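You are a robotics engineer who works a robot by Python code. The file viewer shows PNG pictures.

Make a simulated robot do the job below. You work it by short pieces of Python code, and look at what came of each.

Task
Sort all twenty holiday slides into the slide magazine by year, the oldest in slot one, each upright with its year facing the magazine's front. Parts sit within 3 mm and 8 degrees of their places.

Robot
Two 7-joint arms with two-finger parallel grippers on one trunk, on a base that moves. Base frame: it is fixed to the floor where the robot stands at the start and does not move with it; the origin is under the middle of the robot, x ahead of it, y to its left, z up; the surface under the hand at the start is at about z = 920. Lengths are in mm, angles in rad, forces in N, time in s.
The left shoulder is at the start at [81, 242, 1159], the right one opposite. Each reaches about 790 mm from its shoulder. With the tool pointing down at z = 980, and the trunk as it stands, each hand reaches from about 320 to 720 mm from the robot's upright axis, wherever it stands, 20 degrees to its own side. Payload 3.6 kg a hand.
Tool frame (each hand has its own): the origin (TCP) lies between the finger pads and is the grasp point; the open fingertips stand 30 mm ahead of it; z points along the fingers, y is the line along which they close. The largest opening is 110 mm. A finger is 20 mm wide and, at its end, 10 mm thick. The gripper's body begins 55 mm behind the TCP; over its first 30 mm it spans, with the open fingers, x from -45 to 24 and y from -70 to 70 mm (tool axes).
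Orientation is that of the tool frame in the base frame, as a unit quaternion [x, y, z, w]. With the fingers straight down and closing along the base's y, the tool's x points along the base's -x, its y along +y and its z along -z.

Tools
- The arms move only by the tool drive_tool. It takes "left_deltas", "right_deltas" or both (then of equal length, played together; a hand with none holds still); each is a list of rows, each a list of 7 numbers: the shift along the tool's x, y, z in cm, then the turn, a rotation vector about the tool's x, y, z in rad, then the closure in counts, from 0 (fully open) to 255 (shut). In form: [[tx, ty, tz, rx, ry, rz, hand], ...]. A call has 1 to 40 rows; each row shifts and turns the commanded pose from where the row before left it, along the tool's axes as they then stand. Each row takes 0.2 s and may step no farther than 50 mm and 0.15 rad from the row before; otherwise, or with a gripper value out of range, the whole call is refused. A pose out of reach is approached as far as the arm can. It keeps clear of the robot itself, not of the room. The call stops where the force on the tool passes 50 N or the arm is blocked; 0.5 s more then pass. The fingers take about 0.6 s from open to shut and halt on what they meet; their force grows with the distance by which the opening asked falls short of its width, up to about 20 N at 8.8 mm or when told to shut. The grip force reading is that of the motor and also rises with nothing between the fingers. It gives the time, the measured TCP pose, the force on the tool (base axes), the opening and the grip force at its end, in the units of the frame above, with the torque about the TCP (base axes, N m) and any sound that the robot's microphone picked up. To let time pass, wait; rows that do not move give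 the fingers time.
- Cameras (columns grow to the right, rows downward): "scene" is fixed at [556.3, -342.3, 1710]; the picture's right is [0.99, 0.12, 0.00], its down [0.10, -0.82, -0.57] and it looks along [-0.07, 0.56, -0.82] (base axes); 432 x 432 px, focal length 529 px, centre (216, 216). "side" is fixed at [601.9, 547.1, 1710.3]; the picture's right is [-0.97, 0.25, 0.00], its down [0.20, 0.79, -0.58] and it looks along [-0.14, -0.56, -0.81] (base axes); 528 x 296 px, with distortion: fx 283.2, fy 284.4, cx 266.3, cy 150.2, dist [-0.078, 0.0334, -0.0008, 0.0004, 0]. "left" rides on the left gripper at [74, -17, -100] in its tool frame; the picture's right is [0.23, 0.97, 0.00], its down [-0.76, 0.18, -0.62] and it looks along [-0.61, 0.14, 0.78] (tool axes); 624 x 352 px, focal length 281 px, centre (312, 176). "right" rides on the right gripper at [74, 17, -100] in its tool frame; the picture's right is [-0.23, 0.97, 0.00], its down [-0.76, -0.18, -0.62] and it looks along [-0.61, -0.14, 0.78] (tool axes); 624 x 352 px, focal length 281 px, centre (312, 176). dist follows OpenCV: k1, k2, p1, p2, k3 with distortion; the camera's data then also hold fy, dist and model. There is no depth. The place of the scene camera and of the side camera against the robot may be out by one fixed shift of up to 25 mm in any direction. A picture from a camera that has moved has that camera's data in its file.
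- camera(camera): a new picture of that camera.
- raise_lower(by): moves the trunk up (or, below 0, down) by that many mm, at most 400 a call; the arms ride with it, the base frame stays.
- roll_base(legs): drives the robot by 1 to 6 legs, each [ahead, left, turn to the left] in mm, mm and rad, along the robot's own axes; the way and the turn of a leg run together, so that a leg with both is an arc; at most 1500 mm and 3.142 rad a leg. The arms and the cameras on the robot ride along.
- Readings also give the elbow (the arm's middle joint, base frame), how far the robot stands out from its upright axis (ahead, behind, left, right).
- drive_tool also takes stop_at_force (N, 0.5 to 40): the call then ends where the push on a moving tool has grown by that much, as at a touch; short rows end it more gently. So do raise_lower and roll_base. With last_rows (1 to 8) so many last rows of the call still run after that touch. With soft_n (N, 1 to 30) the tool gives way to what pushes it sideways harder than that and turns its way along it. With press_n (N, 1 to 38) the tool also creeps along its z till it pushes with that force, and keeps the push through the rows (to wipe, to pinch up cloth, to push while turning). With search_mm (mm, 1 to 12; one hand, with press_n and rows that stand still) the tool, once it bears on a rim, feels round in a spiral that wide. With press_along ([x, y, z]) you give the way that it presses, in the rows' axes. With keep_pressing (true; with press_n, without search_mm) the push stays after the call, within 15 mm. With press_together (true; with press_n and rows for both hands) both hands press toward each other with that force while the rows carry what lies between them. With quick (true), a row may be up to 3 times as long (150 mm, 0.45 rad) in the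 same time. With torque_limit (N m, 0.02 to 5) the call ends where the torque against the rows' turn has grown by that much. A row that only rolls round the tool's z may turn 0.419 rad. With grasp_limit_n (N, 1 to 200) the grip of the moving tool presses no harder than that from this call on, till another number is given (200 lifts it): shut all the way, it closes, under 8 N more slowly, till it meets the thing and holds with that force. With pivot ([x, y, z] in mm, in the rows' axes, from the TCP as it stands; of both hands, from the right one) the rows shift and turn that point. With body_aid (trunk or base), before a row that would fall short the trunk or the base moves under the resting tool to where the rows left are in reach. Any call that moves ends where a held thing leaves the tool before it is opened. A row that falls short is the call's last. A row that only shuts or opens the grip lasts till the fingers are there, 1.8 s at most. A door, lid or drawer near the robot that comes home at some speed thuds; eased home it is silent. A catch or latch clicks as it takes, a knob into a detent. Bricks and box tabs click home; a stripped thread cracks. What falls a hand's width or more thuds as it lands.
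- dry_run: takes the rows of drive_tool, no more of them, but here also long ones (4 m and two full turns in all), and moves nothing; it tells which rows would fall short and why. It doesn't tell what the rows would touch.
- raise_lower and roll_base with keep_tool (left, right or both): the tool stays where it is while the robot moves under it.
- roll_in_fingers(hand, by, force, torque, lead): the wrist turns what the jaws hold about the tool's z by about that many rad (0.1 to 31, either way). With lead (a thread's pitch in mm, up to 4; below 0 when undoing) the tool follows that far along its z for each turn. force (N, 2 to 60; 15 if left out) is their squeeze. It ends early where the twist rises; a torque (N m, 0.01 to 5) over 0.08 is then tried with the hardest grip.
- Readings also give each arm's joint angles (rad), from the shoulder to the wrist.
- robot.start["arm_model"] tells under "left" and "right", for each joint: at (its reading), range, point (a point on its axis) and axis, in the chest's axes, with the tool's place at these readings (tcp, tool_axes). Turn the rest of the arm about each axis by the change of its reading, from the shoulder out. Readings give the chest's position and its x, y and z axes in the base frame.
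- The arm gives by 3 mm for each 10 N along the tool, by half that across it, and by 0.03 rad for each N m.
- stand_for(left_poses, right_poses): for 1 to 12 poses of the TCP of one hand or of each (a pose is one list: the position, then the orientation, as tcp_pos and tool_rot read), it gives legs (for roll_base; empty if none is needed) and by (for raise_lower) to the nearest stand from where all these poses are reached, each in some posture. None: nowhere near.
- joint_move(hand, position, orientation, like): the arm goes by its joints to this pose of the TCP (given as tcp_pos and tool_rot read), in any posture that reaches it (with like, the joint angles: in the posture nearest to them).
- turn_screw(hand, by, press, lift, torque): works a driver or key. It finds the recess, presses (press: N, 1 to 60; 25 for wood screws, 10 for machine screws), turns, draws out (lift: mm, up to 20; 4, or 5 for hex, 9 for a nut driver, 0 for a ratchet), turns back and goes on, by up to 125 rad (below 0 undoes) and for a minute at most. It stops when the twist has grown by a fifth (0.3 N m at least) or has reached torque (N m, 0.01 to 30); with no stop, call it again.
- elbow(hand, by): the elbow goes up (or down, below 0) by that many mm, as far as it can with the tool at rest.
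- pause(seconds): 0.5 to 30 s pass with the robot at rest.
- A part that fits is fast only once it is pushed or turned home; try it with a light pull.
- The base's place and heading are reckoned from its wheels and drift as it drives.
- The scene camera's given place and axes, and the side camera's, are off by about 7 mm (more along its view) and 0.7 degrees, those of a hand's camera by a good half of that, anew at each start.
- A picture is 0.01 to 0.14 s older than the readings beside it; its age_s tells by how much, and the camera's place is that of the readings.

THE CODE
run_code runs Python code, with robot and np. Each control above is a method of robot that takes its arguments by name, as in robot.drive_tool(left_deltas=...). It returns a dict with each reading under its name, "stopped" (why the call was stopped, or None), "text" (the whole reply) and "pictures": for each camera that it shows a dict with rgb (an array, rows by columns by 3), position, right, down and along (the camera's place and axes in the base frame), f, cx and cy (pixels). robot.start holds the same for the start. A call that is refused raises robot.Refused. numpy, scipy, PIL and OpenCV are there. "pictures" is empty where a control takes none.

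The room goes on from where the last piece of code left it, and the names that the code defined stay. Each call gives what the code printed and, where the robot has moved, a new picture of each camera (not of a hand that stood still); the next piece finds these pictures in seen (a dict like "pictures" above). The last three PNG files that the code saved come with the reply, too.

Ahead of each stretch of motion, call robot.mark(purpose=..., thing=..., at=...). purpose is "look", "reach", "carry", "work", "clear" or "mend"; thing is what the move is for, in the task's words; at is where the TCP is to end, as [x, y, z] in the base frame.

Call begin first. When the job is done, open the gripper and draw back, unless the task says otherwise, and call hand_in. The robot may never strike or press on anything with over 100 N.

Request:
begin()

```text
The code runs in /workdir/runs/start0.
t: 0.0
left_tcp_pos: [487.2, 277.7, 1186.5]
left_tool_rot: [0.001, 1.0, 0.0, 0.0]
left_force: [0.0, 0.3, -0.3]
left_ft_torque: [-0.03, 0.01, -0.01]
left_opening: 110.0
left_grip_force: 0.0
left_joint angles: [2.353, 0.829, -1.74, 1.59, 2.859, -2.339, 1.653]
left_elbow: [273.8, 450.5, 1286.7]
right_tcp_pos: [453.8, -139.2, 1235.5]
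right_tool_rot: [0.0, 1.0, -0.001, -0.001]
right_force: [0.0, 0.5, -1.2]
right_ft_torque: [-0.03, 0.03, 0.01]
right_opening: 110.2
right_grip_force: 0.0
right_joint angles: [2.506, 0.51, -1.773, 1.552, -1.696, 2.211, -2.885]
right_elbow: [292.3, -367.9, 1352.8]
trunk travel left (down, up): [-275.0, 488.0]
robot x, y, heading: [0.4, -2.2, -0.001]
stands out: [540.0, 274.0, 523.0, 440.0]
chest position: [62.5, -0.2, 1161.0]
chest axes: [[0.9852, 0.0, -0.1713], [0.0, 1.0, -0.0001], [0.1713, 0.0001, 0.9852]]
at 0 s; pictures: scene, right, left, side
```

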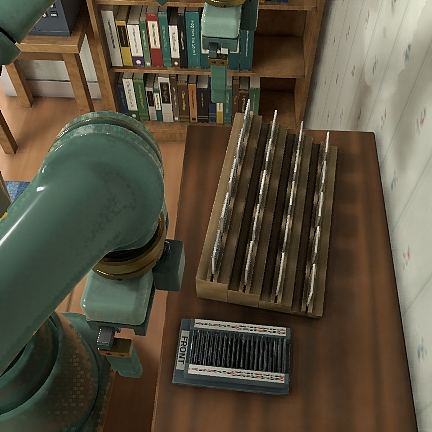

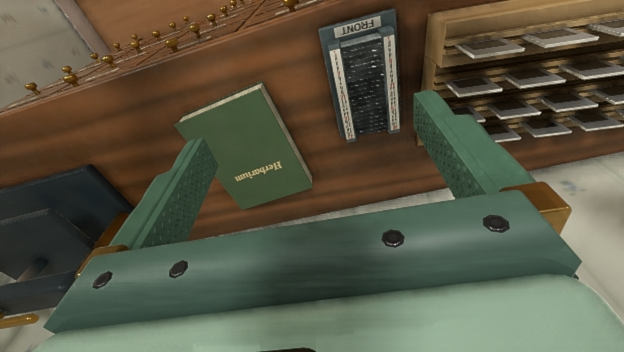

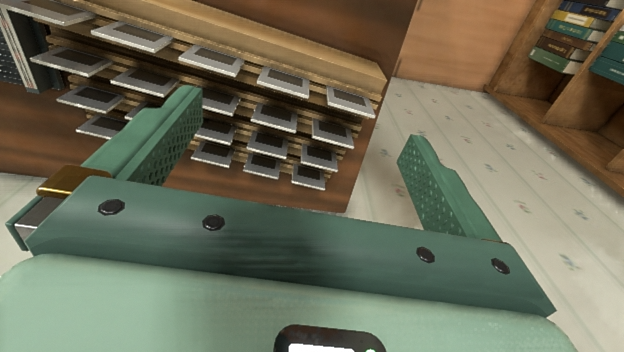

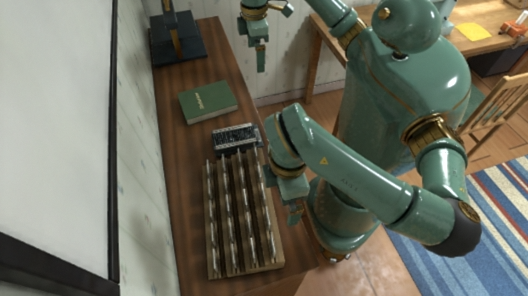

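```python
import cv2, json
from PIL import Image
print(robot.start.keys())
for k,v in robot.start['pictures'].items():
    print(k, {a:(b if a!='rgb' else b.shape) for a,b in v.items()})
print(robot.start['arm_model'])
def save(name, img, box=None, s=3):
    if box is not None:
        img = img[box[1]:box[3], box[0]:box[2]]
    img = cv2.resize(np.ascontiguousarray(img), None, fx=s, fy=s, interpolation=cv2.INTER_CUBIC)
    Image.fromarray(img).save(name)
P=robot.start['pictures']
save('a.png',P['scene']['rgb'],(150,80,380,420),4)
save('b.png',P['left']['rgb'],(0,0,420,220),4)
save('c.png',P['right']['rgb'],(290,0,624,180),4)
```

```text
dict_keys(['stopped', 'text', 't', 'left_tcp_pos', 'left_tool_rot', 'left_force', 'left_ft_torque', 'left_opening', 'left_grip_force', 'left_joint angles', 'left_elbow', 'right_tcp_pos', 'right_tool_rot', 'right_force', 'right_ft_torque', 'right_opening', 'right_grip_force', 'right_joint angles', 'right_elbow', 'trunk travel left (down, up)', 'robot x, y, heading', 'stands out', 'chest position', 'chest axes', 'pictures', 'arm_model'])
scene {'position': array([ 556.3, -342.3, 1710. ]), 'right': array([0.9928, 0.1194, 0.    ]), 'down': array([ 0.0982, -0.8164, -0.569 ]), 'along': array([-0.068 ,  0.5649, -0.8223]), 'f': 528.9, 'cx': 216.0, 'cy': 216.0, 'age_s': 0.116, 'rgb': (432, 432, 3)}
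right {'position': array([ 378.3, -122.2, 1336.6]), 'right': array([2.281e-01, 9.736e-01, 5.000e-04]), 'down': array([ 0.7614, -0.1787,  0.6232]), 'along': array([ 0.6069, -0.1418, -0.7821]), 'f': 281.1, 'cx': 312.0, 'cy': 176.0, 'age_s': 0.113, 'rgb': (352, 624, 3)}
left {'position': array([ 413. ,  259.7, 1286.9]), 'right': array([-2.291e-01,  9.734e-01, -6.000e-04]), 'down': array([0.7616, 0.1797, 0.6226]), 'along': array([ 0.6062,  0.1421, -0.7825]), 'f': 281.1, 'cx': 312.0, 'cy': 176.0, 'age_s': 0.118, 'rgb': (352, 624, 3)}
side {'position': array([ 601.9,  547.1, 1710.3]), 'right': array([-0.9687,  0.2482,  0.    ]), 'down': array([ 0.2017,  0.7875, -0.5823]), 'along': array([-0.1445, -0.5641, -0.813 ]), 'f': 283.2, 'cx': 266.3, 'cy': 150.2, 'fy': 284.4, 'dist': array([-0.078 ,  0.0334, -0.0008,  0.0004,  0.    ]), 'model': 'radial', 'age_s': 0.119, 'rgb': (296, 528, 3)}
{'left': {'at': [2.35305, 0.82955, -1.74062, 1.59052, 2.85815, -2.33892, 1.6523], 'range': [[-1.15192, 2.96706], [-0.40143, 2.56563], [-2.56563, 2.56563], [0.03491, 2.51327], [-2.86234, 2.86234], [-2.86234, 2.86234], [-3.00197, 3.00197]], 'point': [[19.3, 173.6, 0.2], [19.3, 241.6, 0.2], [64.1, 310.7, 44.8], [187.1, 452.4, 160.3], [259.1, 410.8, 209.7], [381.5, 277.7, 284.8], [390.9, 277.7, 230.6]], 'axis': [[0.0, -1.0, -0.0001], [-0.7053, -0.0001, 0.7089], [-0.4786, -0.7376, -0.4763], [0.6068, 0.1142, -0.7866], [-0.6251, 0.6799, -0.3834], [-0.936, 0.0697, 0.3451], [-0.1712, 0.0, 0.9852]], 'slides': [False, False, False, False, False, False, False], 'tcp': [414.0, 277.7, 97.6], 'tool_axes': [[-0.9852, -0.0009, -0.1712], [-0.0008, 1.0, -0.0001], [0.1712, 0.0, -0.9852]]}, 'right': {'at': [2.50594, 0.50981, -1.77256, 1.5509, -1.69594, 2.21133, -2.88573], 'range': [[-1.15192, 2.96706], [-0.40143, 2.56563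], [-2.56563, 2.56563], [0.03491, 2.51327], [-2.86234, 2.86234], [-2.86234, 2.86234], [-3.00197, 3.00197]], 'point': [[19.3, -173.8, 0.2], [19.3, -241.8, 0.2], [67.8, -287.5, 65.9], [193.8, -369.1, 227.2], [250.6, -305.9, 273.3], [339.8, -140.4, 328.1], [349.2, -140.4, 273.9]], 'axis': [[0.0, -1.0, -0.0001], [0.805, 0.0, -0.5932], [0.5178, -0.488, 0.7027], [-0.7307, 0.1749, 0.6599], [0.4551, 0.8453, 0.28], [-0.1306, 0.8377, -0.5303], [0.171, 0.0, -0.9853]], 'slides': [False, False, False, False, False, False, False], 'tcp': [372.2, -140.4, 140.9], 'tool_axes': [[-0.9853, -0.0003, -0.171], [-0.0003, 1.0, 0.0], [0.171, 0.0, -0.9853]]}}
at 0 s; pictures: a.png, b.png, c.png
```

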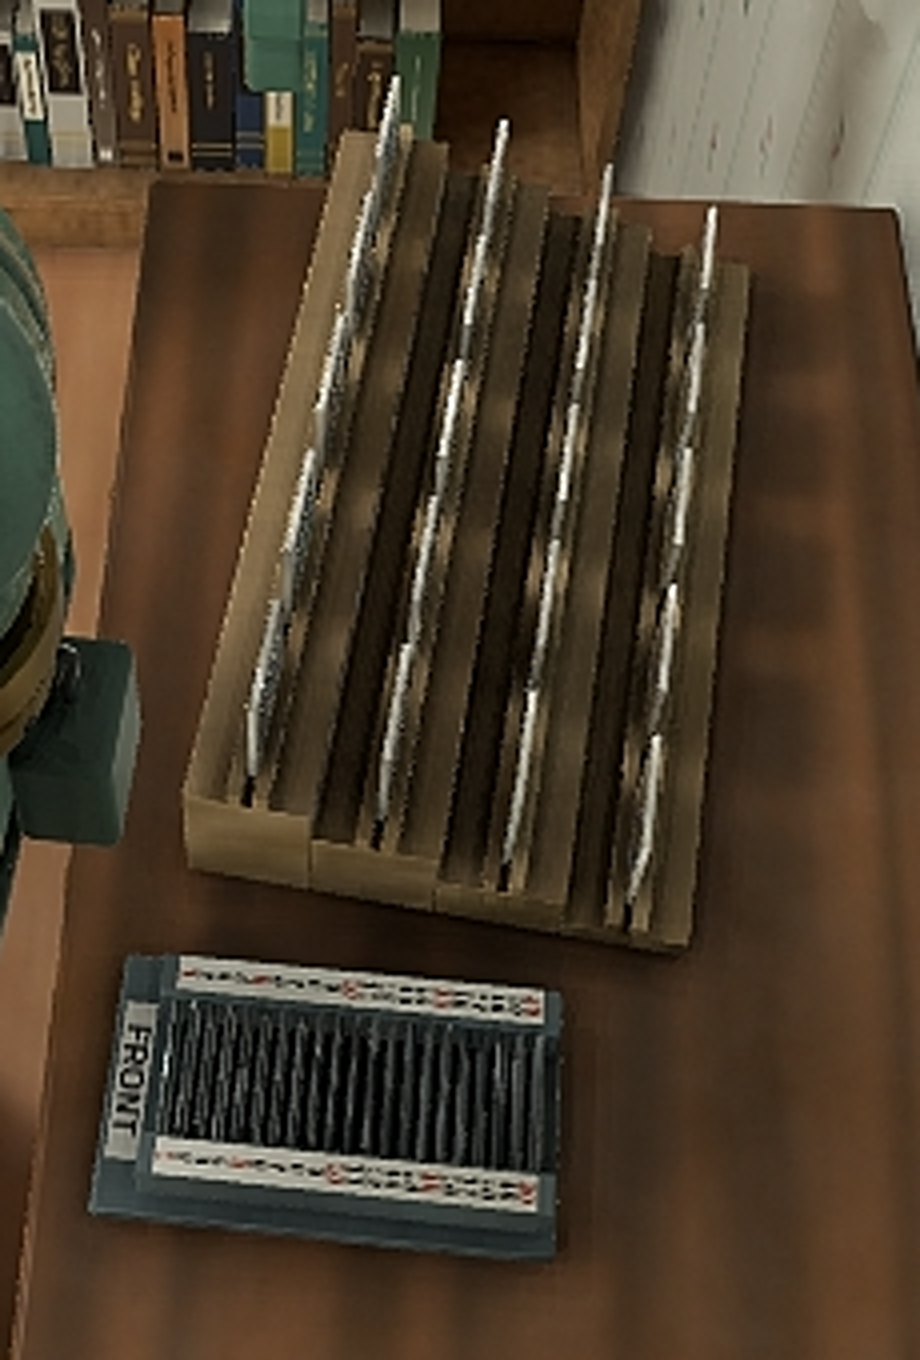

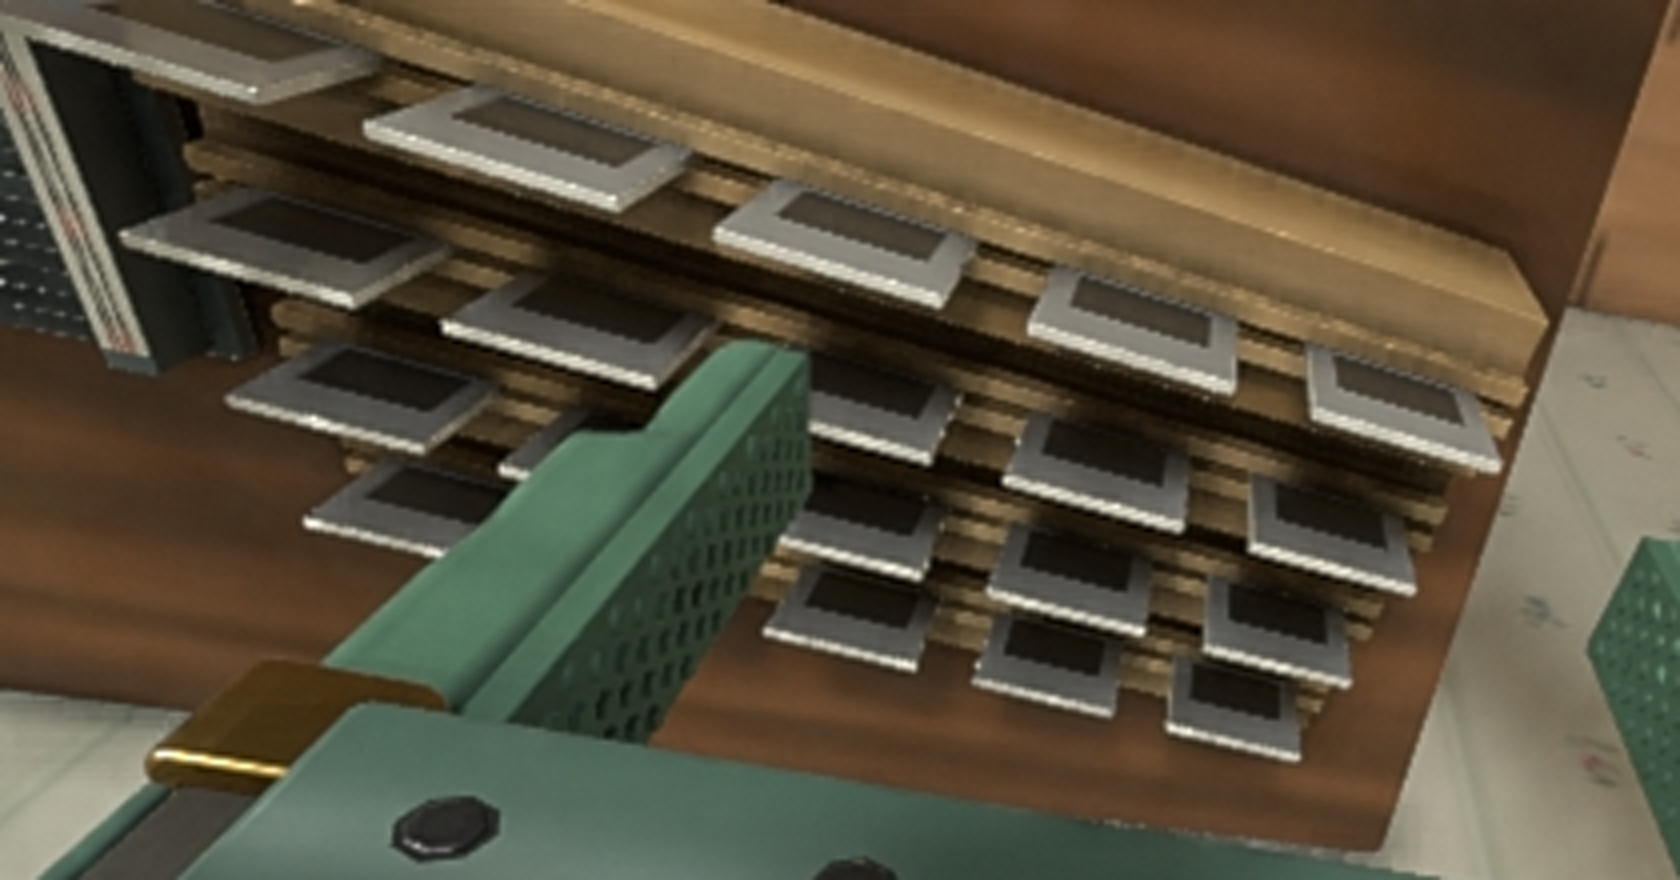

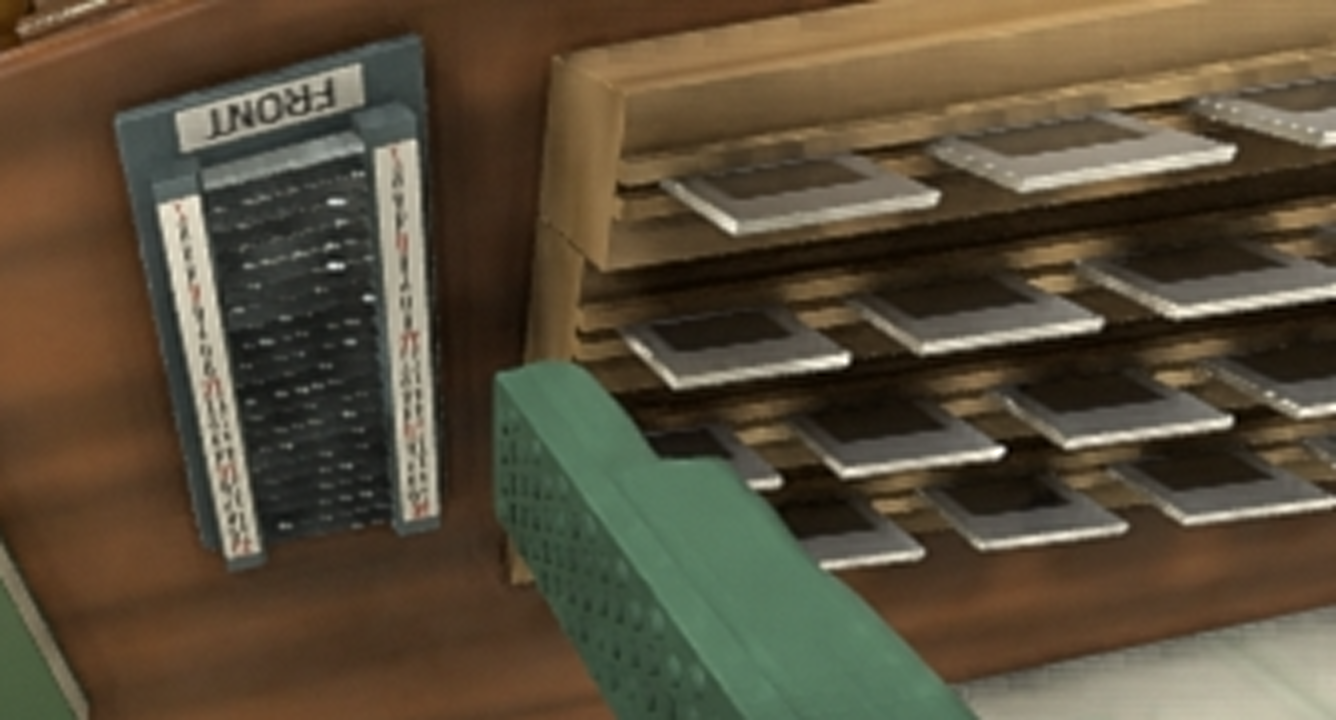

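```python
from scipy.spatial.transform import Rotation as Rot
from scipy.optimize import least_squares
def snap(cam,n=1):
    ps=[robot.camera(camera=cam)['pictures'][cam] for i in range(n)]
    p=dict(ps[-1]); p['rgb']=np.clip(np.mean([q['rgb'].astype(float) for q in ps],0)+.5,0,255).astype(np.uint8)
    return p
def ray(p,u,v):
    if 'dist' in p:
        K=np.array([[p['f'],0,p['cx']],[0,p['fy'],p['cy']],[0,0,1]])
        x,y=cv2.undistortPoints(np.array([[[u,v]]],float),K,p['dist'])[0,0]
    else:
        x=(u-p['cx'])/p['f']; y=(v-p['cy'])/p['f']
    d=p['along']+x*p['right']+y*p['down']
    return d/np.linalg.norm(d)
def onz(p,u,v,z):
    d=ray(p,u,v); return p['position']+d*(z-p['position'][2])/d[2]
def proj(p,X):
    X=np.atleast_2d(X)-p['position']
    c=np.stack([X@p['right'],X@p['down'],X@p['along']],1)
    if 'dist' in p:
        K=np.array([[p['f'],0,p['cx']],[0,p['fy'],p['cy']],[0,0,1]])
        return cv2.projectPoints(c,np.zeros(3),np.zeros(3),K,p['dist'])[0][:,0]
    return np.stack([p['cx']+p['f']*c[:,0]/c[:,2],p['cy']+p['f']*c[:,1]/c[:,2]],1)
def tri(obs):
    A=np.zeros((3,3));b=np.zeros(3)
    for p,u,v in obs:
        d=ray(p,u,v);M=np.eye(3)-np.outer(d,d);A+=M;b+=M@p['position']
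    X=np.linalg.solve(A,b)
    return X,[np.round(proj(p,X)[0]-[u,v],1) for p,u,v in obs]
S0={c:snap(c,6) for c in ['scene','side','left','right']}
save('a.png',S0['side']['rgb'],(140,60,330,296),5)
save('b.png',S0['scene']['rgb'],(165,270,335,410),8)
save('c.png',S0['right']['rgb'],(300,0,470,160),8)
np.set_printoptions(precision=2,suppress=True,linewidth=160)
for u,v in [(187,126),(374,132),(152,430),(415,430),(172,383),(289,394)]:
    print(u,v,onz(S0['scene'],u,v,920))
```

```text
187 126 [404.78 416.99 920.  ]
374 132 [786.18 445.86 920.  ]
152 430 [ 444.91 -177.08  920.  ]
415 430 [ 815.46 -132.52  920.  ]
172 383 [ 462.01 -107.98  920.  ]
289 394 [ 635.84 -103.36  920.  ]
at 0 s; pictures: a.png, b.png, c.png
```

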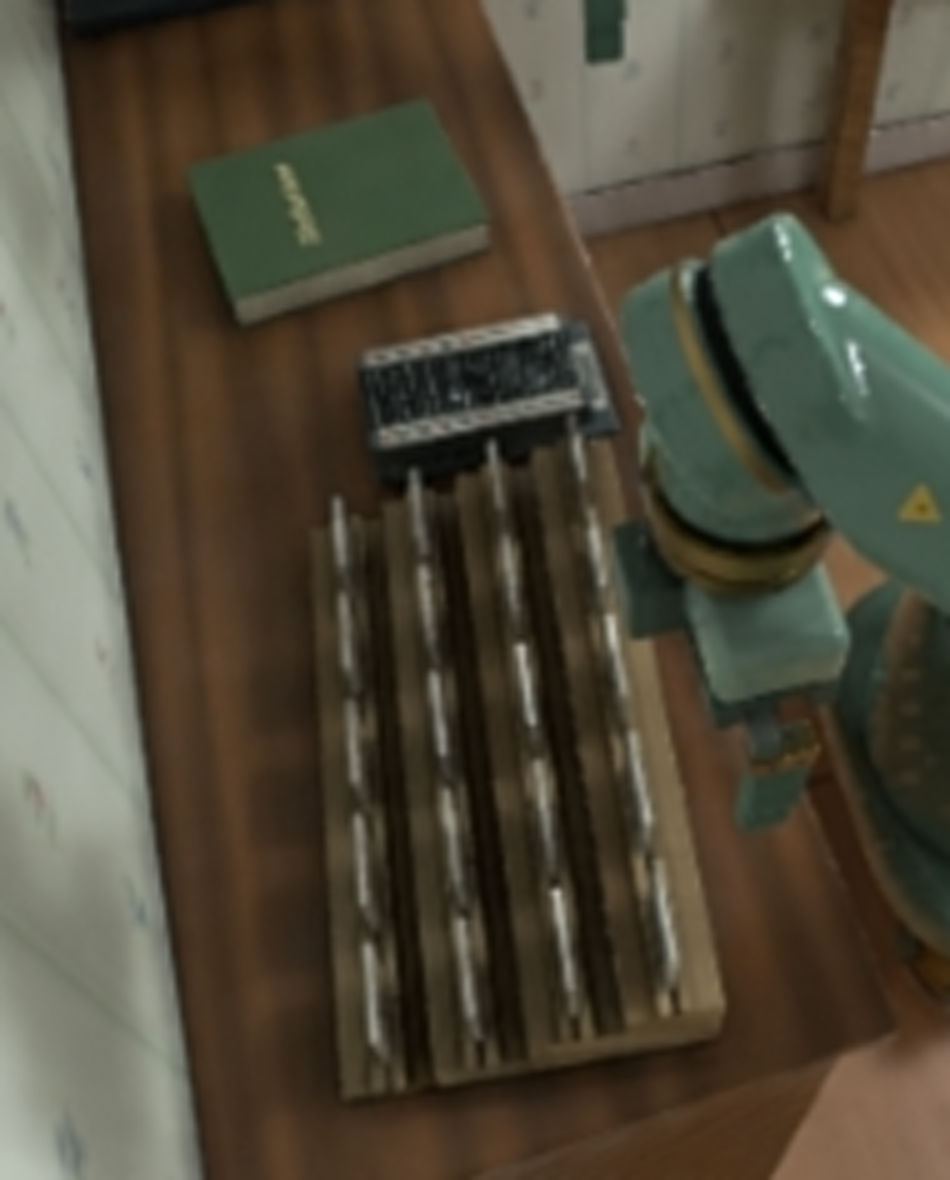

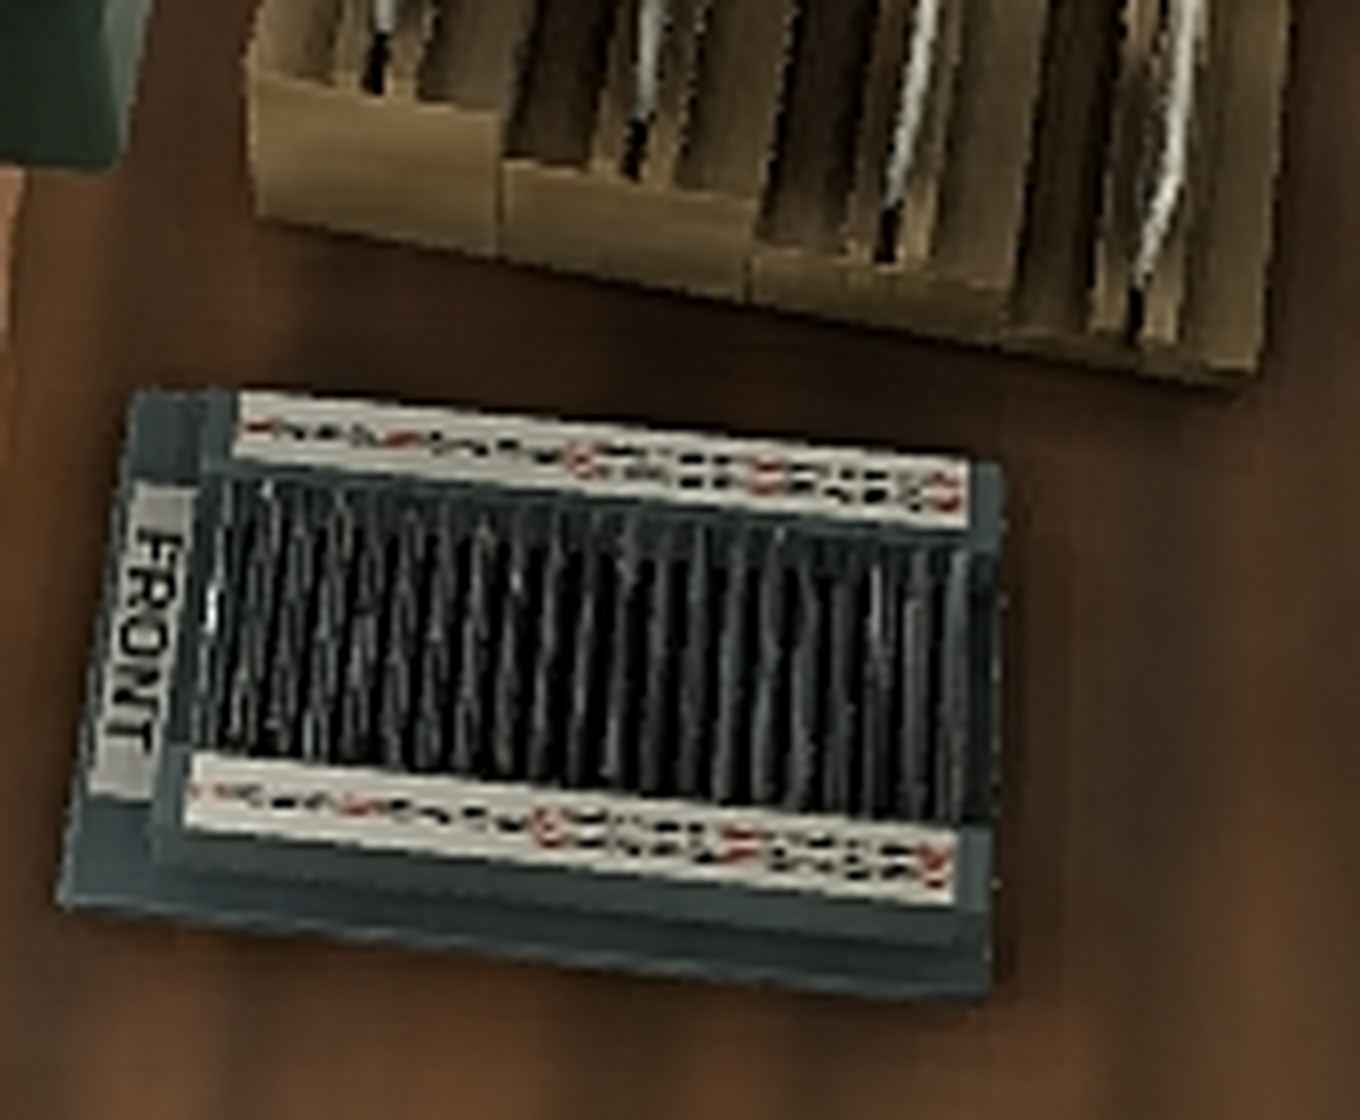

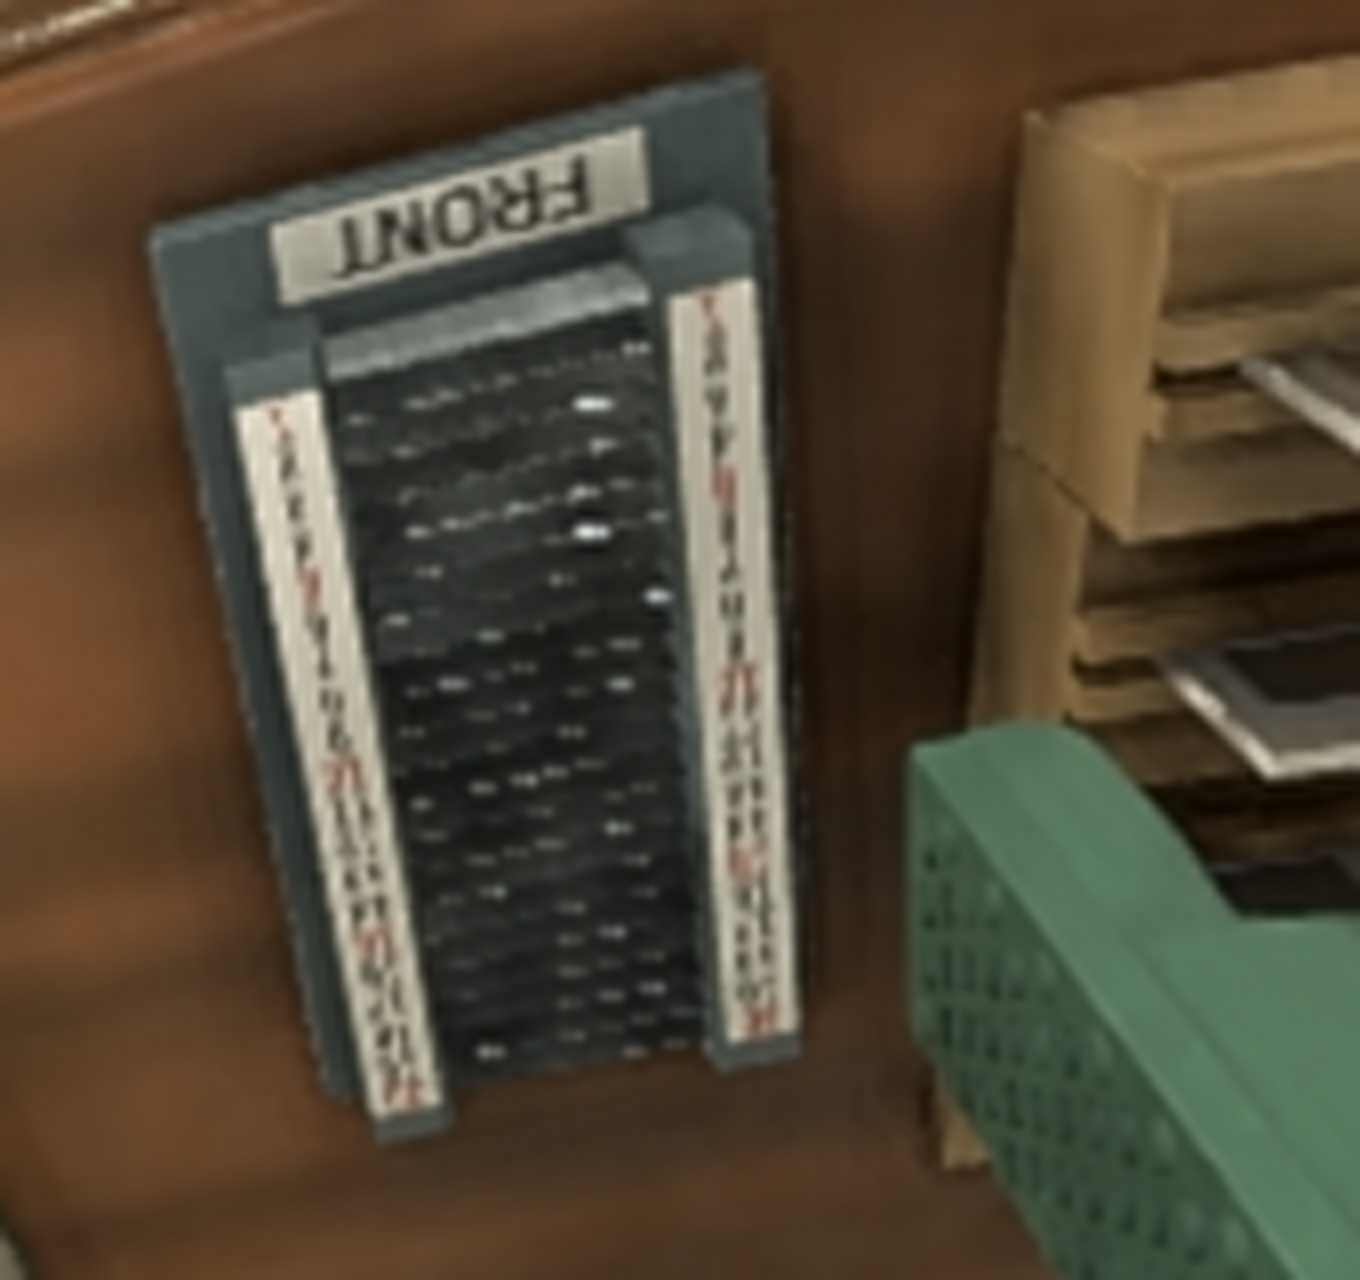

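```python
def px(off,s,X,Y): return (off[0]+X/s, off[1]+Y/s)
sc=[(240,392),(233,458),(968,462),(966,528),(192,753),(184,828),(956,828),(953,903)]
rc=[(752,279),(668,297),(798,1030),(728,1043),(320,390),(234,408),(443,1103),(372,1117)]
for a,b in zip(sc,rc):
    print(*tri([(S0['scene'],*px((165,270),8,*a)),(S0['right'],*px((300,0),8,*b))]))
# slide top corners: right cam (290,0)/4 ; left cam (0,0)/4
pairs=[((938,197),(255,97)),((1020,188),(367,127)),((1232,150),(617,205)),((677,385),None),((848,357),(352,301)),((925,350),(445,325)),((1101,322),(657,383)),((778,482),(418,448)),((838,472),(502,468))]
for a,b in pairs:
    if b: print(*tri([(S0['right'],*px((290,0),4,*a)),(S0['left'],*px((0,0),4,*b))]))
```

```text
[481.44 -35.45 972.31] [array([-4.4,  6.1]), array([8.4, 3.6])]
[481.57 -47.87 971.37] [array([-4.6,  5.9]), array([8.2, 3.8])]
[618.74 -29.64 960.31] [array([-3.4,  7.2]), array([7.5, 2.5])]
[618.57 -42.85 960.73] [array([-3.7,  7.3]), array([7.5, 2.7])]
[ 482.02 -102.59  973.84] [array([-5.,  5.]), array([6.8, 4.1])]
[ 482.11 -115.8   973.3 ] [array([-5.4,  5. ]), array([6.9, 4.4])]
[618.37 -98.68 962.65] [array([-4.4,  6.9]), array([6.7, 2.9])]
[ 617.98 -112.46  963.77] [array([-4.7,  7. ]), array([6.8, 3.1])]
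[ 504.22   72.53 1029.95] [array([-0. ,  0.1]), array([-0. , -0.1])]
[ 506.11   92.77 1029.23] [array([ 0. , -0.7]), array([-0.1,  0.9])]
[ 509.3   142.08 1029.55] [array([-0.1,  0.2]), array([-0. , -0.2])]
[ 554.09   68.55 1011.52] [array([-0. ,  0.2]), array([-0. , -0.2])]
[ 555.72   89.62 1012.27] [array([-0.1, -0.5]), array([-0.1,  0.6])]
[ 559.59  138.68 1010.96] [array([-0.1, -0.2]), array([-0.1,  0.2])]
[604.15  63.77 993.78] [array([-0. , -0.1]), array([-0. ,  0.1])]
[606.72  84.36 991.27] [array([-0. ,  0.1]), array([-0. , -0.1])]
at 0 s; pictures: none, as the robot has not moved
```

```python
from scipy.spatial.transform import Slerp
R0=Rot.from_quat([0,1,0,0])
def ori(psi,pitch=0,roll=0):
    # yaw psi(deg) about base z from start orientation, then pitch about tool y, roll about tool x
    return Rot.from_euler('z',psi,degrees=True)*R0*Rot.from_euler('y',pitch,degrees=True)*Rot.from_euler('x',roll,degrees=True)
last=robot.start
def pose(h,r=None):
    r=r or last
    return np.array(r[h+'_tcp_pos'],float),Rot.from_quat(r[h+'_tool_rot'])
def rows_from(p,R,path):
    out=[]
    for q,Q,g in path:
        d=R.inv().apply(q-p)/10; w=(R.inv()*Q).as_rotvec()
        out.append([*map(float,d),*map(float,w),float(g)]); p,R=q,Q
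    return out
def lin(p0,a0,p1,a1,n,g=0):
    p0,p1,a0,a1=map(lambda a:np.array(a,float),(p0,p1,a0,a1))
    return [(p0+(p1-p0)*t,ori(*(a0+(a1-a0)*t)),g) for t in np.arange(1,n+1)/n]
p,R=pose('left')
for tgt,a in [([640,200,1060],(-180,0,0)),([640,200,1060],(-180,-20,0)),([640,200,1060],(-180,20,0))]:
    print(ori(*a).as_matrix()[:,2])
    r=robot.dry_run(left_deltas=rows_from(p,R,lin(p,(0,0,0),tgt,a,24)))
    print(r['text'])
print(r.keys())
for a,b in zip(rc,rc): print(onz(S0['right'],*px((300,0),8,*b),965))
```

```text
[ 0.  0. -1.]
every row is in reach
[-0.34 -0.   -0.94]
left hand would fall short: row 22, 23, 24 (row 22: joint 6 at its end (1 is at the shoulder); short by 6.0 mm and 0.07 rad; no clear posture reaches the last pose from here; it does with the base 100.0 mm ahead and 0.0 to the left; it does with the tool turned by [0.0, -0.524, 0.0] rad about the base axes; with body_aid the robot looks for a place from which the rows are in reach)
[ 0.34  0.   -0.94]
every row is in reach
dict_keys(['stopped', 'text', 'every row is in reach', 'pictures'])
[477.13 -43.48 965.  ]
[476.75 -56.01 965.  ]
[608.85 -41.67 965.  ]
[608.65 -54.53 965.  ]
[ 477.8 -109.6  965. ]
[ 477.35 -123.11  965.  ]
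[ 609.37 -108.19  965.  ]
[ 609.34 -121.85  965.  ]
at 0 s; pictures: scene, side
```

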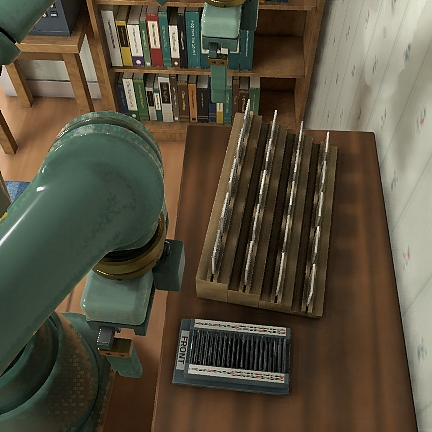

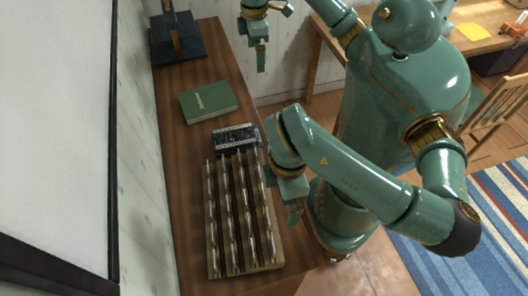

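```python
AM=robot.start['arm_model']
def fk(h,q,r=None,full=False):
    r=r or robot.start
    m=AM[h]; Rr=np.eye(3); t=np.zeros(3); pts=[]
    for i in range(7):
        a=np.array(m['axis'][i]); a=a/np.linalg.norm(a); pt=np.array(m['point'][i])
        pts.append(Rr@pt+t)
        Ri=Rot.from_rotvec(a*(q[i]-m['at'][i])).as_matrix()
        t=Rr@(pt-Ri@pt)+t; Rr=Rr@Ri
    C=np.array(r['chest axes']).T; c=np.array(r['chest position'])
    P_=C@(Rr@np.array(m['tcp'])+t)+c; M=C@Rr@np.array(m['tool_axes']).T
    if full: return P_,M,[C@x+c for x in pts]
    return P_,M
print(fk('left',AM['left']['at']))
def ik(h,P_,Rr,q0,w=0.02,r=None):
    rg=np.array(AM[h]['range'])
    def f(q):
        a,M=fk(h,q,r)
        return np.r_[(a-P_),200*(Rr.inv()*Rot.from_matrix(M)).as_rotvec(),w*(q-q0)]
    s=least_squares(f,np.clip(q0,rg[:,0]+1e-3,rg[:,1]-1e-3),bounds=(rg[:,0],rg[:,1]))
    return s.x,np.linalg.norm(s.fun[:6])
def simpath(h,path,q0):
    q=np.array(q0);out=[]
    for a,Q,g in path:
        q,e=ik(h,a,Q,q,w=1); out.append(np.r_[q,e])
    return np.array(out)
p,R=pose('left')
look=[640,200,1060]
for pick in [(503,47,1049),(525,330,1049),(653,37,995),(675,318,995)]:
  for place in [(482,-83,1015),(608,-81,1015)]:
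    for (a0,a1) in [(-94,-269),(86,-89)]:
        path=lin(p,(0,0,0),np.add(pick,(0,0,60)),(a0,0,0),6)+lin(np.add(pick,(0,0,60)),(a0,0,0),pick,(a0,0,0),2)+lin(pick,(a0,0,0),np.add(pick,(0,0,60)),(a0,0,0),2)+lin(np.add(pick,(0,0,60)),(a0,0,0),np.add(place,(0,0,60)),(a1,0,0),10)+lin(np.add(place,(0,0,60)),(a1,0,0),place,(a1,0,0),2)
        r=robot.dry_run(left_deltas=rows_from(p,R,path))
        o=simpath('left',path,AM['left']['at'])
        print(pick,place,a0,r['text'][:150]); print('   ',o[7],o[-1])
```

```text
(array([ 487.09,  277.51, 1186.21]), array([[-1., -0., -0.],
       [-0.,  1., -0.],
       [ 0., -0., -1.]]))
(503, 47, 1049) (482, -83, 1015) -94 left hand would fall short: row 17, 18, 19, 20, 21, 22 (row 17: the arm would meet the other arm; short by 8.0 mm and 0.192 rad; the last pose is in r
    [ 1.67  0.26 -1.21  1.54  2.44 -2.46  0.56  0.  ] [ 1.44 -0.2  -0.98  1.27  2.33 -2.86 -2.16  0.  ]
(503, 47, 1049) (482, -83, 1015) 86 left hand would fall short: row 17, 18, 19, 20, 21, 22 (row 17: the arm would meet the other arm; short by 10.0 mm and 0.227 rad; the last pose is in 
    [ 2.32  0.2  -2.11  1.54  2.61 -1.48  3.    0.  ] [ 1.71 -0.09 -1.36  1.27  2.25 -2.2   0.57  0.  ]
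(503, 47, 1049) (608, -81, 1015) -94 left hand would fall short: row 19, 20, 21, 22 (row 19: joint 2 at its end (1 is at the shoulder); short by 11.0 mm and 0.192 rad; the last pose is in
    [ 1.67  0.26 -1.21  1.54  2.44 -2.46  0.56  0.  ] [ 1.57 -0.37 -0.72  0.63  1.57 -2.38 -3.   25.27]
(503, 47, 1049) (608, -81, 1015) 86 left hand would fall short: row 19, 20, 21, 22 (row 19: joint 2 at its end (1 is at the shoulder); short by 11.0 mm and 0.175 rad; no clear posture re
    [ 2.32  0.2  -2.11  1.54  2.61 -1.48  3.    0.  ] [ 1.83 -0.4  -1.57  0.3   2.26 -1.95 -0.21 12.44]
(525, 330, 1049) (482, -83, 1015) -94 left hand would fall short: row 19, 20, 21, 22 (row 19: the arm would meet the other arm; short by 8.0 mm and 0.052 rad; the last pose is in reach wit
    [ 1.51  0.88 -0.97  1.6   2.53 -2.65  0.11  0.  ] [ 1.44 -0.2  -0.98  1.27  2.33 -2.86 -2.16  0.  ]
(525, 330, 1049) (482, -83, 1015) 86 left hand would fall short: row 19, 20, 21, 22 (row 19: the arm would meet the other arm; short by 8.0 mm and 0.052 rad; the last pose is in reach wit
    [ 2.27  0.9  -2.08  1.6   2.45 -1.8   2.67  0.  ] [ 1.7  -0.09 -1.35  1.27  2.25 -2.21  0.57  0.  ]
(525, 330, 1049) (608, -81, 1015) -94 left hand would fall short: row 20, 21, 22 (row 20: joint 2, 7 at its end (1 is at the shoulder); short by 37.0 mm and 0.262 rad; the last pose is in 
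    [ 1.51  0.88 -0.97  1.6   2.53 -2.65  0.11  0.  ] [ 1.57 -0.37 -0.72  0.63  1.57 -2.38 -3.   25.27]
(525, 330, 1049) (608, -81, 1015) 86 left hand would fall short: row 20, 21, 22 (row 20: joint 2 at its end (1 is at the shoulder); short by 36.0 mm and 0.262 rad; the last pose is in rea
    [ 2.27  0.9  -2.08  1.6   2.45 -1.8   2.67  0.  ] [ 1.83 -0.4  -1.57  0.3   2.26 -1.95 -0.21 12.44]
(653, 37, 995) (482, -83, 1015) -94 left hand would fall short: row 6, 7, 8, 9, 10, 11, 19, 20, 21, 22 (row 6: the arm is stretched; short by 15.0 mm and 0.07 rad; the last pose is in re
    [ 1.77 -0.25 -1.39  0.19  2.05 -1.98 -0.54  3.36] [ 1.44 -0.2  -0.98  1.27  2.33 -2.86 -2.16  0.  ]
(653, 37, 995) (482, -83, 1015) 86 left hand would fall short: row 6, 7, 8, 9, 10, 11, 19, 20, 21, 22 (row 6: the arm is stretched; short by 15.0 mm and 0.07 rad; the last pose is in re
    [ 1.83 -0.26 -2.02  0.19  2.66 -1.89  2.54  3.35] [ 1.74 -0.08 -1.41  1.27  2.26 -2.14  0.53  0.  ]
(653, 37, 995) (608, -81, 1015) -94 left hand would fall short: row 6, 7, 8, 9, 10, 11, 12, 13, 14, 15, 16, 17, 18, 19, 20, 21, 22 (row 6: the arm is stretched; short by 15.0 mm and 0.07
    [ 1.77 -0.25 -1.39  0.19  2.05 -1.98 -0.54  3.36] [ 1.57 -0.37 -0.72  0.63  1.57 -2.38 -3.   25.27]
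(653, 37, 995) (608, -81, 1015) 86 left hand would fall short: row 6, 7, 8, 9, 10, 11, 12, 13, 14, 15, 16, 17, 18, 19, 20, 21, 22 (row 6: the arm is stretched; short by 15.0 mm and 0.07
    [ 1.83 -0.26 -2.02  0.19  2.66 -1.89  2.54  3.35] [ 1.83 -0.4  -1.57  0.3   2.26 -1.95 -0.21 12.44]
(675, 318, 995) (482, -83, 1015) -94 left hand would fall short: row 20, 21, 22 (row 20: the arm would meet the other arm; short by 42.0 mm and 0.297 rad; the last pose is in reach with t
    [ 1.72  0.32 -1.24  0.42  1.97 -2.08 -0.86  0.  ] [ 1.44 -0.2  -0.98  1.27  2.33 -2.86 -2.16  0.  ]
(675, 318, 995) (482, -83, 1015) 86 left hand would fall short: row 20, 21, 22 (row 20: the arm would meet the other arm; short by 44.0 mm and 0.314 rad; the last pose is in reach with t
    [ 1.86  0.32 -1.95  0.42  2.52 -1.87  2.17  0.  ] [ 1.72 -0.08 -1.38  1.27  2.25 -2.18  0.56  0.  ]
(675, 318, 995) (608, -81, 1015) -94 left hand would fall short: row 19, 20, 21, 22 (row 19: the arm is stretched; short by 29.0 mm and 0.209 rad; the last pose is in reach with the trunk
    [ 1.72  0.32 -1.24  0.42  1.97 -2.08 -0.86  0.  ] [ 1.57 -0.37 -0.72  0.63  1.57 -2.38 -3.   25.27]
(675, 318, 995) (608, -81, 1015) 86 left hand would fall short: row 19, 20, 21, 22 (row 19: the arm is stretched; short by 28.0 mm and 0.209 rad; the last pose is in reach with the trunk
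    [ 1.86  0.32 -1.95  0.42  2.52 -1.87  2.17  0.  ] [ 1.83 -0.4  -1.57  0.3   2.26 -1.95 -0.21 12.44]
at 0 s; pictures: scene, side
```

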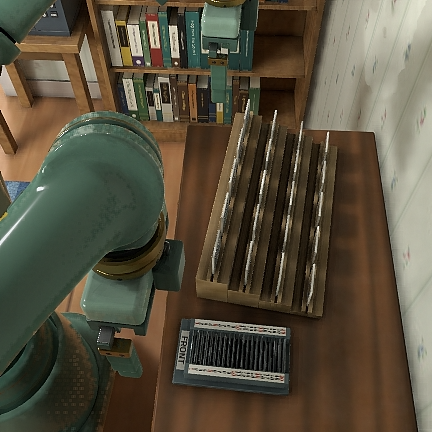

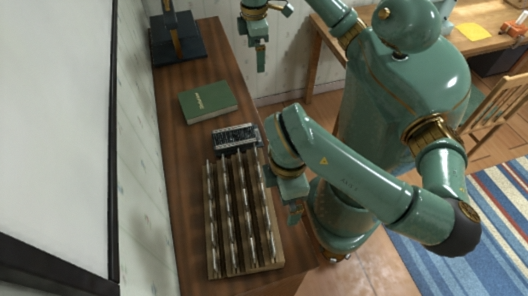

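```python
def overlay(p,polys,box,s,name=None,pts=None):
    img=cv2.resize(np.ascontiguousarray(p['rgb'][box[1]:box[3],box[0]:box[2]]),None,fx=s,fy=s,interpolation=cv2.INTER_CUBIC)
    for poly,col in polys:
        uv=(proj(p,np.array(poly,float))-box[:2])*s
        cv2.polylines(img,[np.round(uv*16).astype(np.int32)],False,col,1,cv2.LINE_AA,4)
    if name: Image.fromarray(img).save(name)
    return img
th=np.linspace(0,2*np.pi,73)
circ=lambda r,z:np.c_[r*np.cos(th),r*np.sin(th),0*th+z]
overlay(S0['side'],[(circ(274,0),(255,0,0)),(circ(274,200),(255,255,0)),(circ(350,0),(0,255,255))],(270,130,470,296),6,'a.png')
overlay(S0['scene'],[(circ(274,0),(255,0,0)),(circ(274,200),(255,255,0)),(circ(350,0),(0,255,255))],(0,230,200,432),5,'b.png')
save('c.png',S0['right']['rgb'],(0,0,330,150),4)
for u,v in [(0,114),(150,62),(310,5)]: print(onz(S0['right'],u,v,920))
for u,v in [(388,76),(346,211),(0,174),(200,195)]: print(onz(S0['left'],u,v,920))
poses=[]
for pk in [(503,47,1049),(525,330,1049),(653,37,995),(675,318,995)]: poses.append([*pk,*ori(-94).as_quat()])
for pl in [(482,-83,1060),(608,-81,1060)]: poses.append([*pl,*ori(91).as_quat()])
print(robot.stand_for(left_poses=[list(map(float,a)) for a in poses])['text'])
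```

```text
[ 462.42 -657.83  920.  ]
[ 445.37 -375.92  920.  ]
[ 429.28 -136.56  920.  ]
[512.87 384.42 920.  ]
[763.39 406.56 920.  ]
[ 812.01 -178.74  920.  ]
[784.25 143.91 920.  ]
legs: [[150.0, -75.0, 0.0]]
by: 0.0
at 0 s; pictures: scene, side, a.png, b.png, c.png
```

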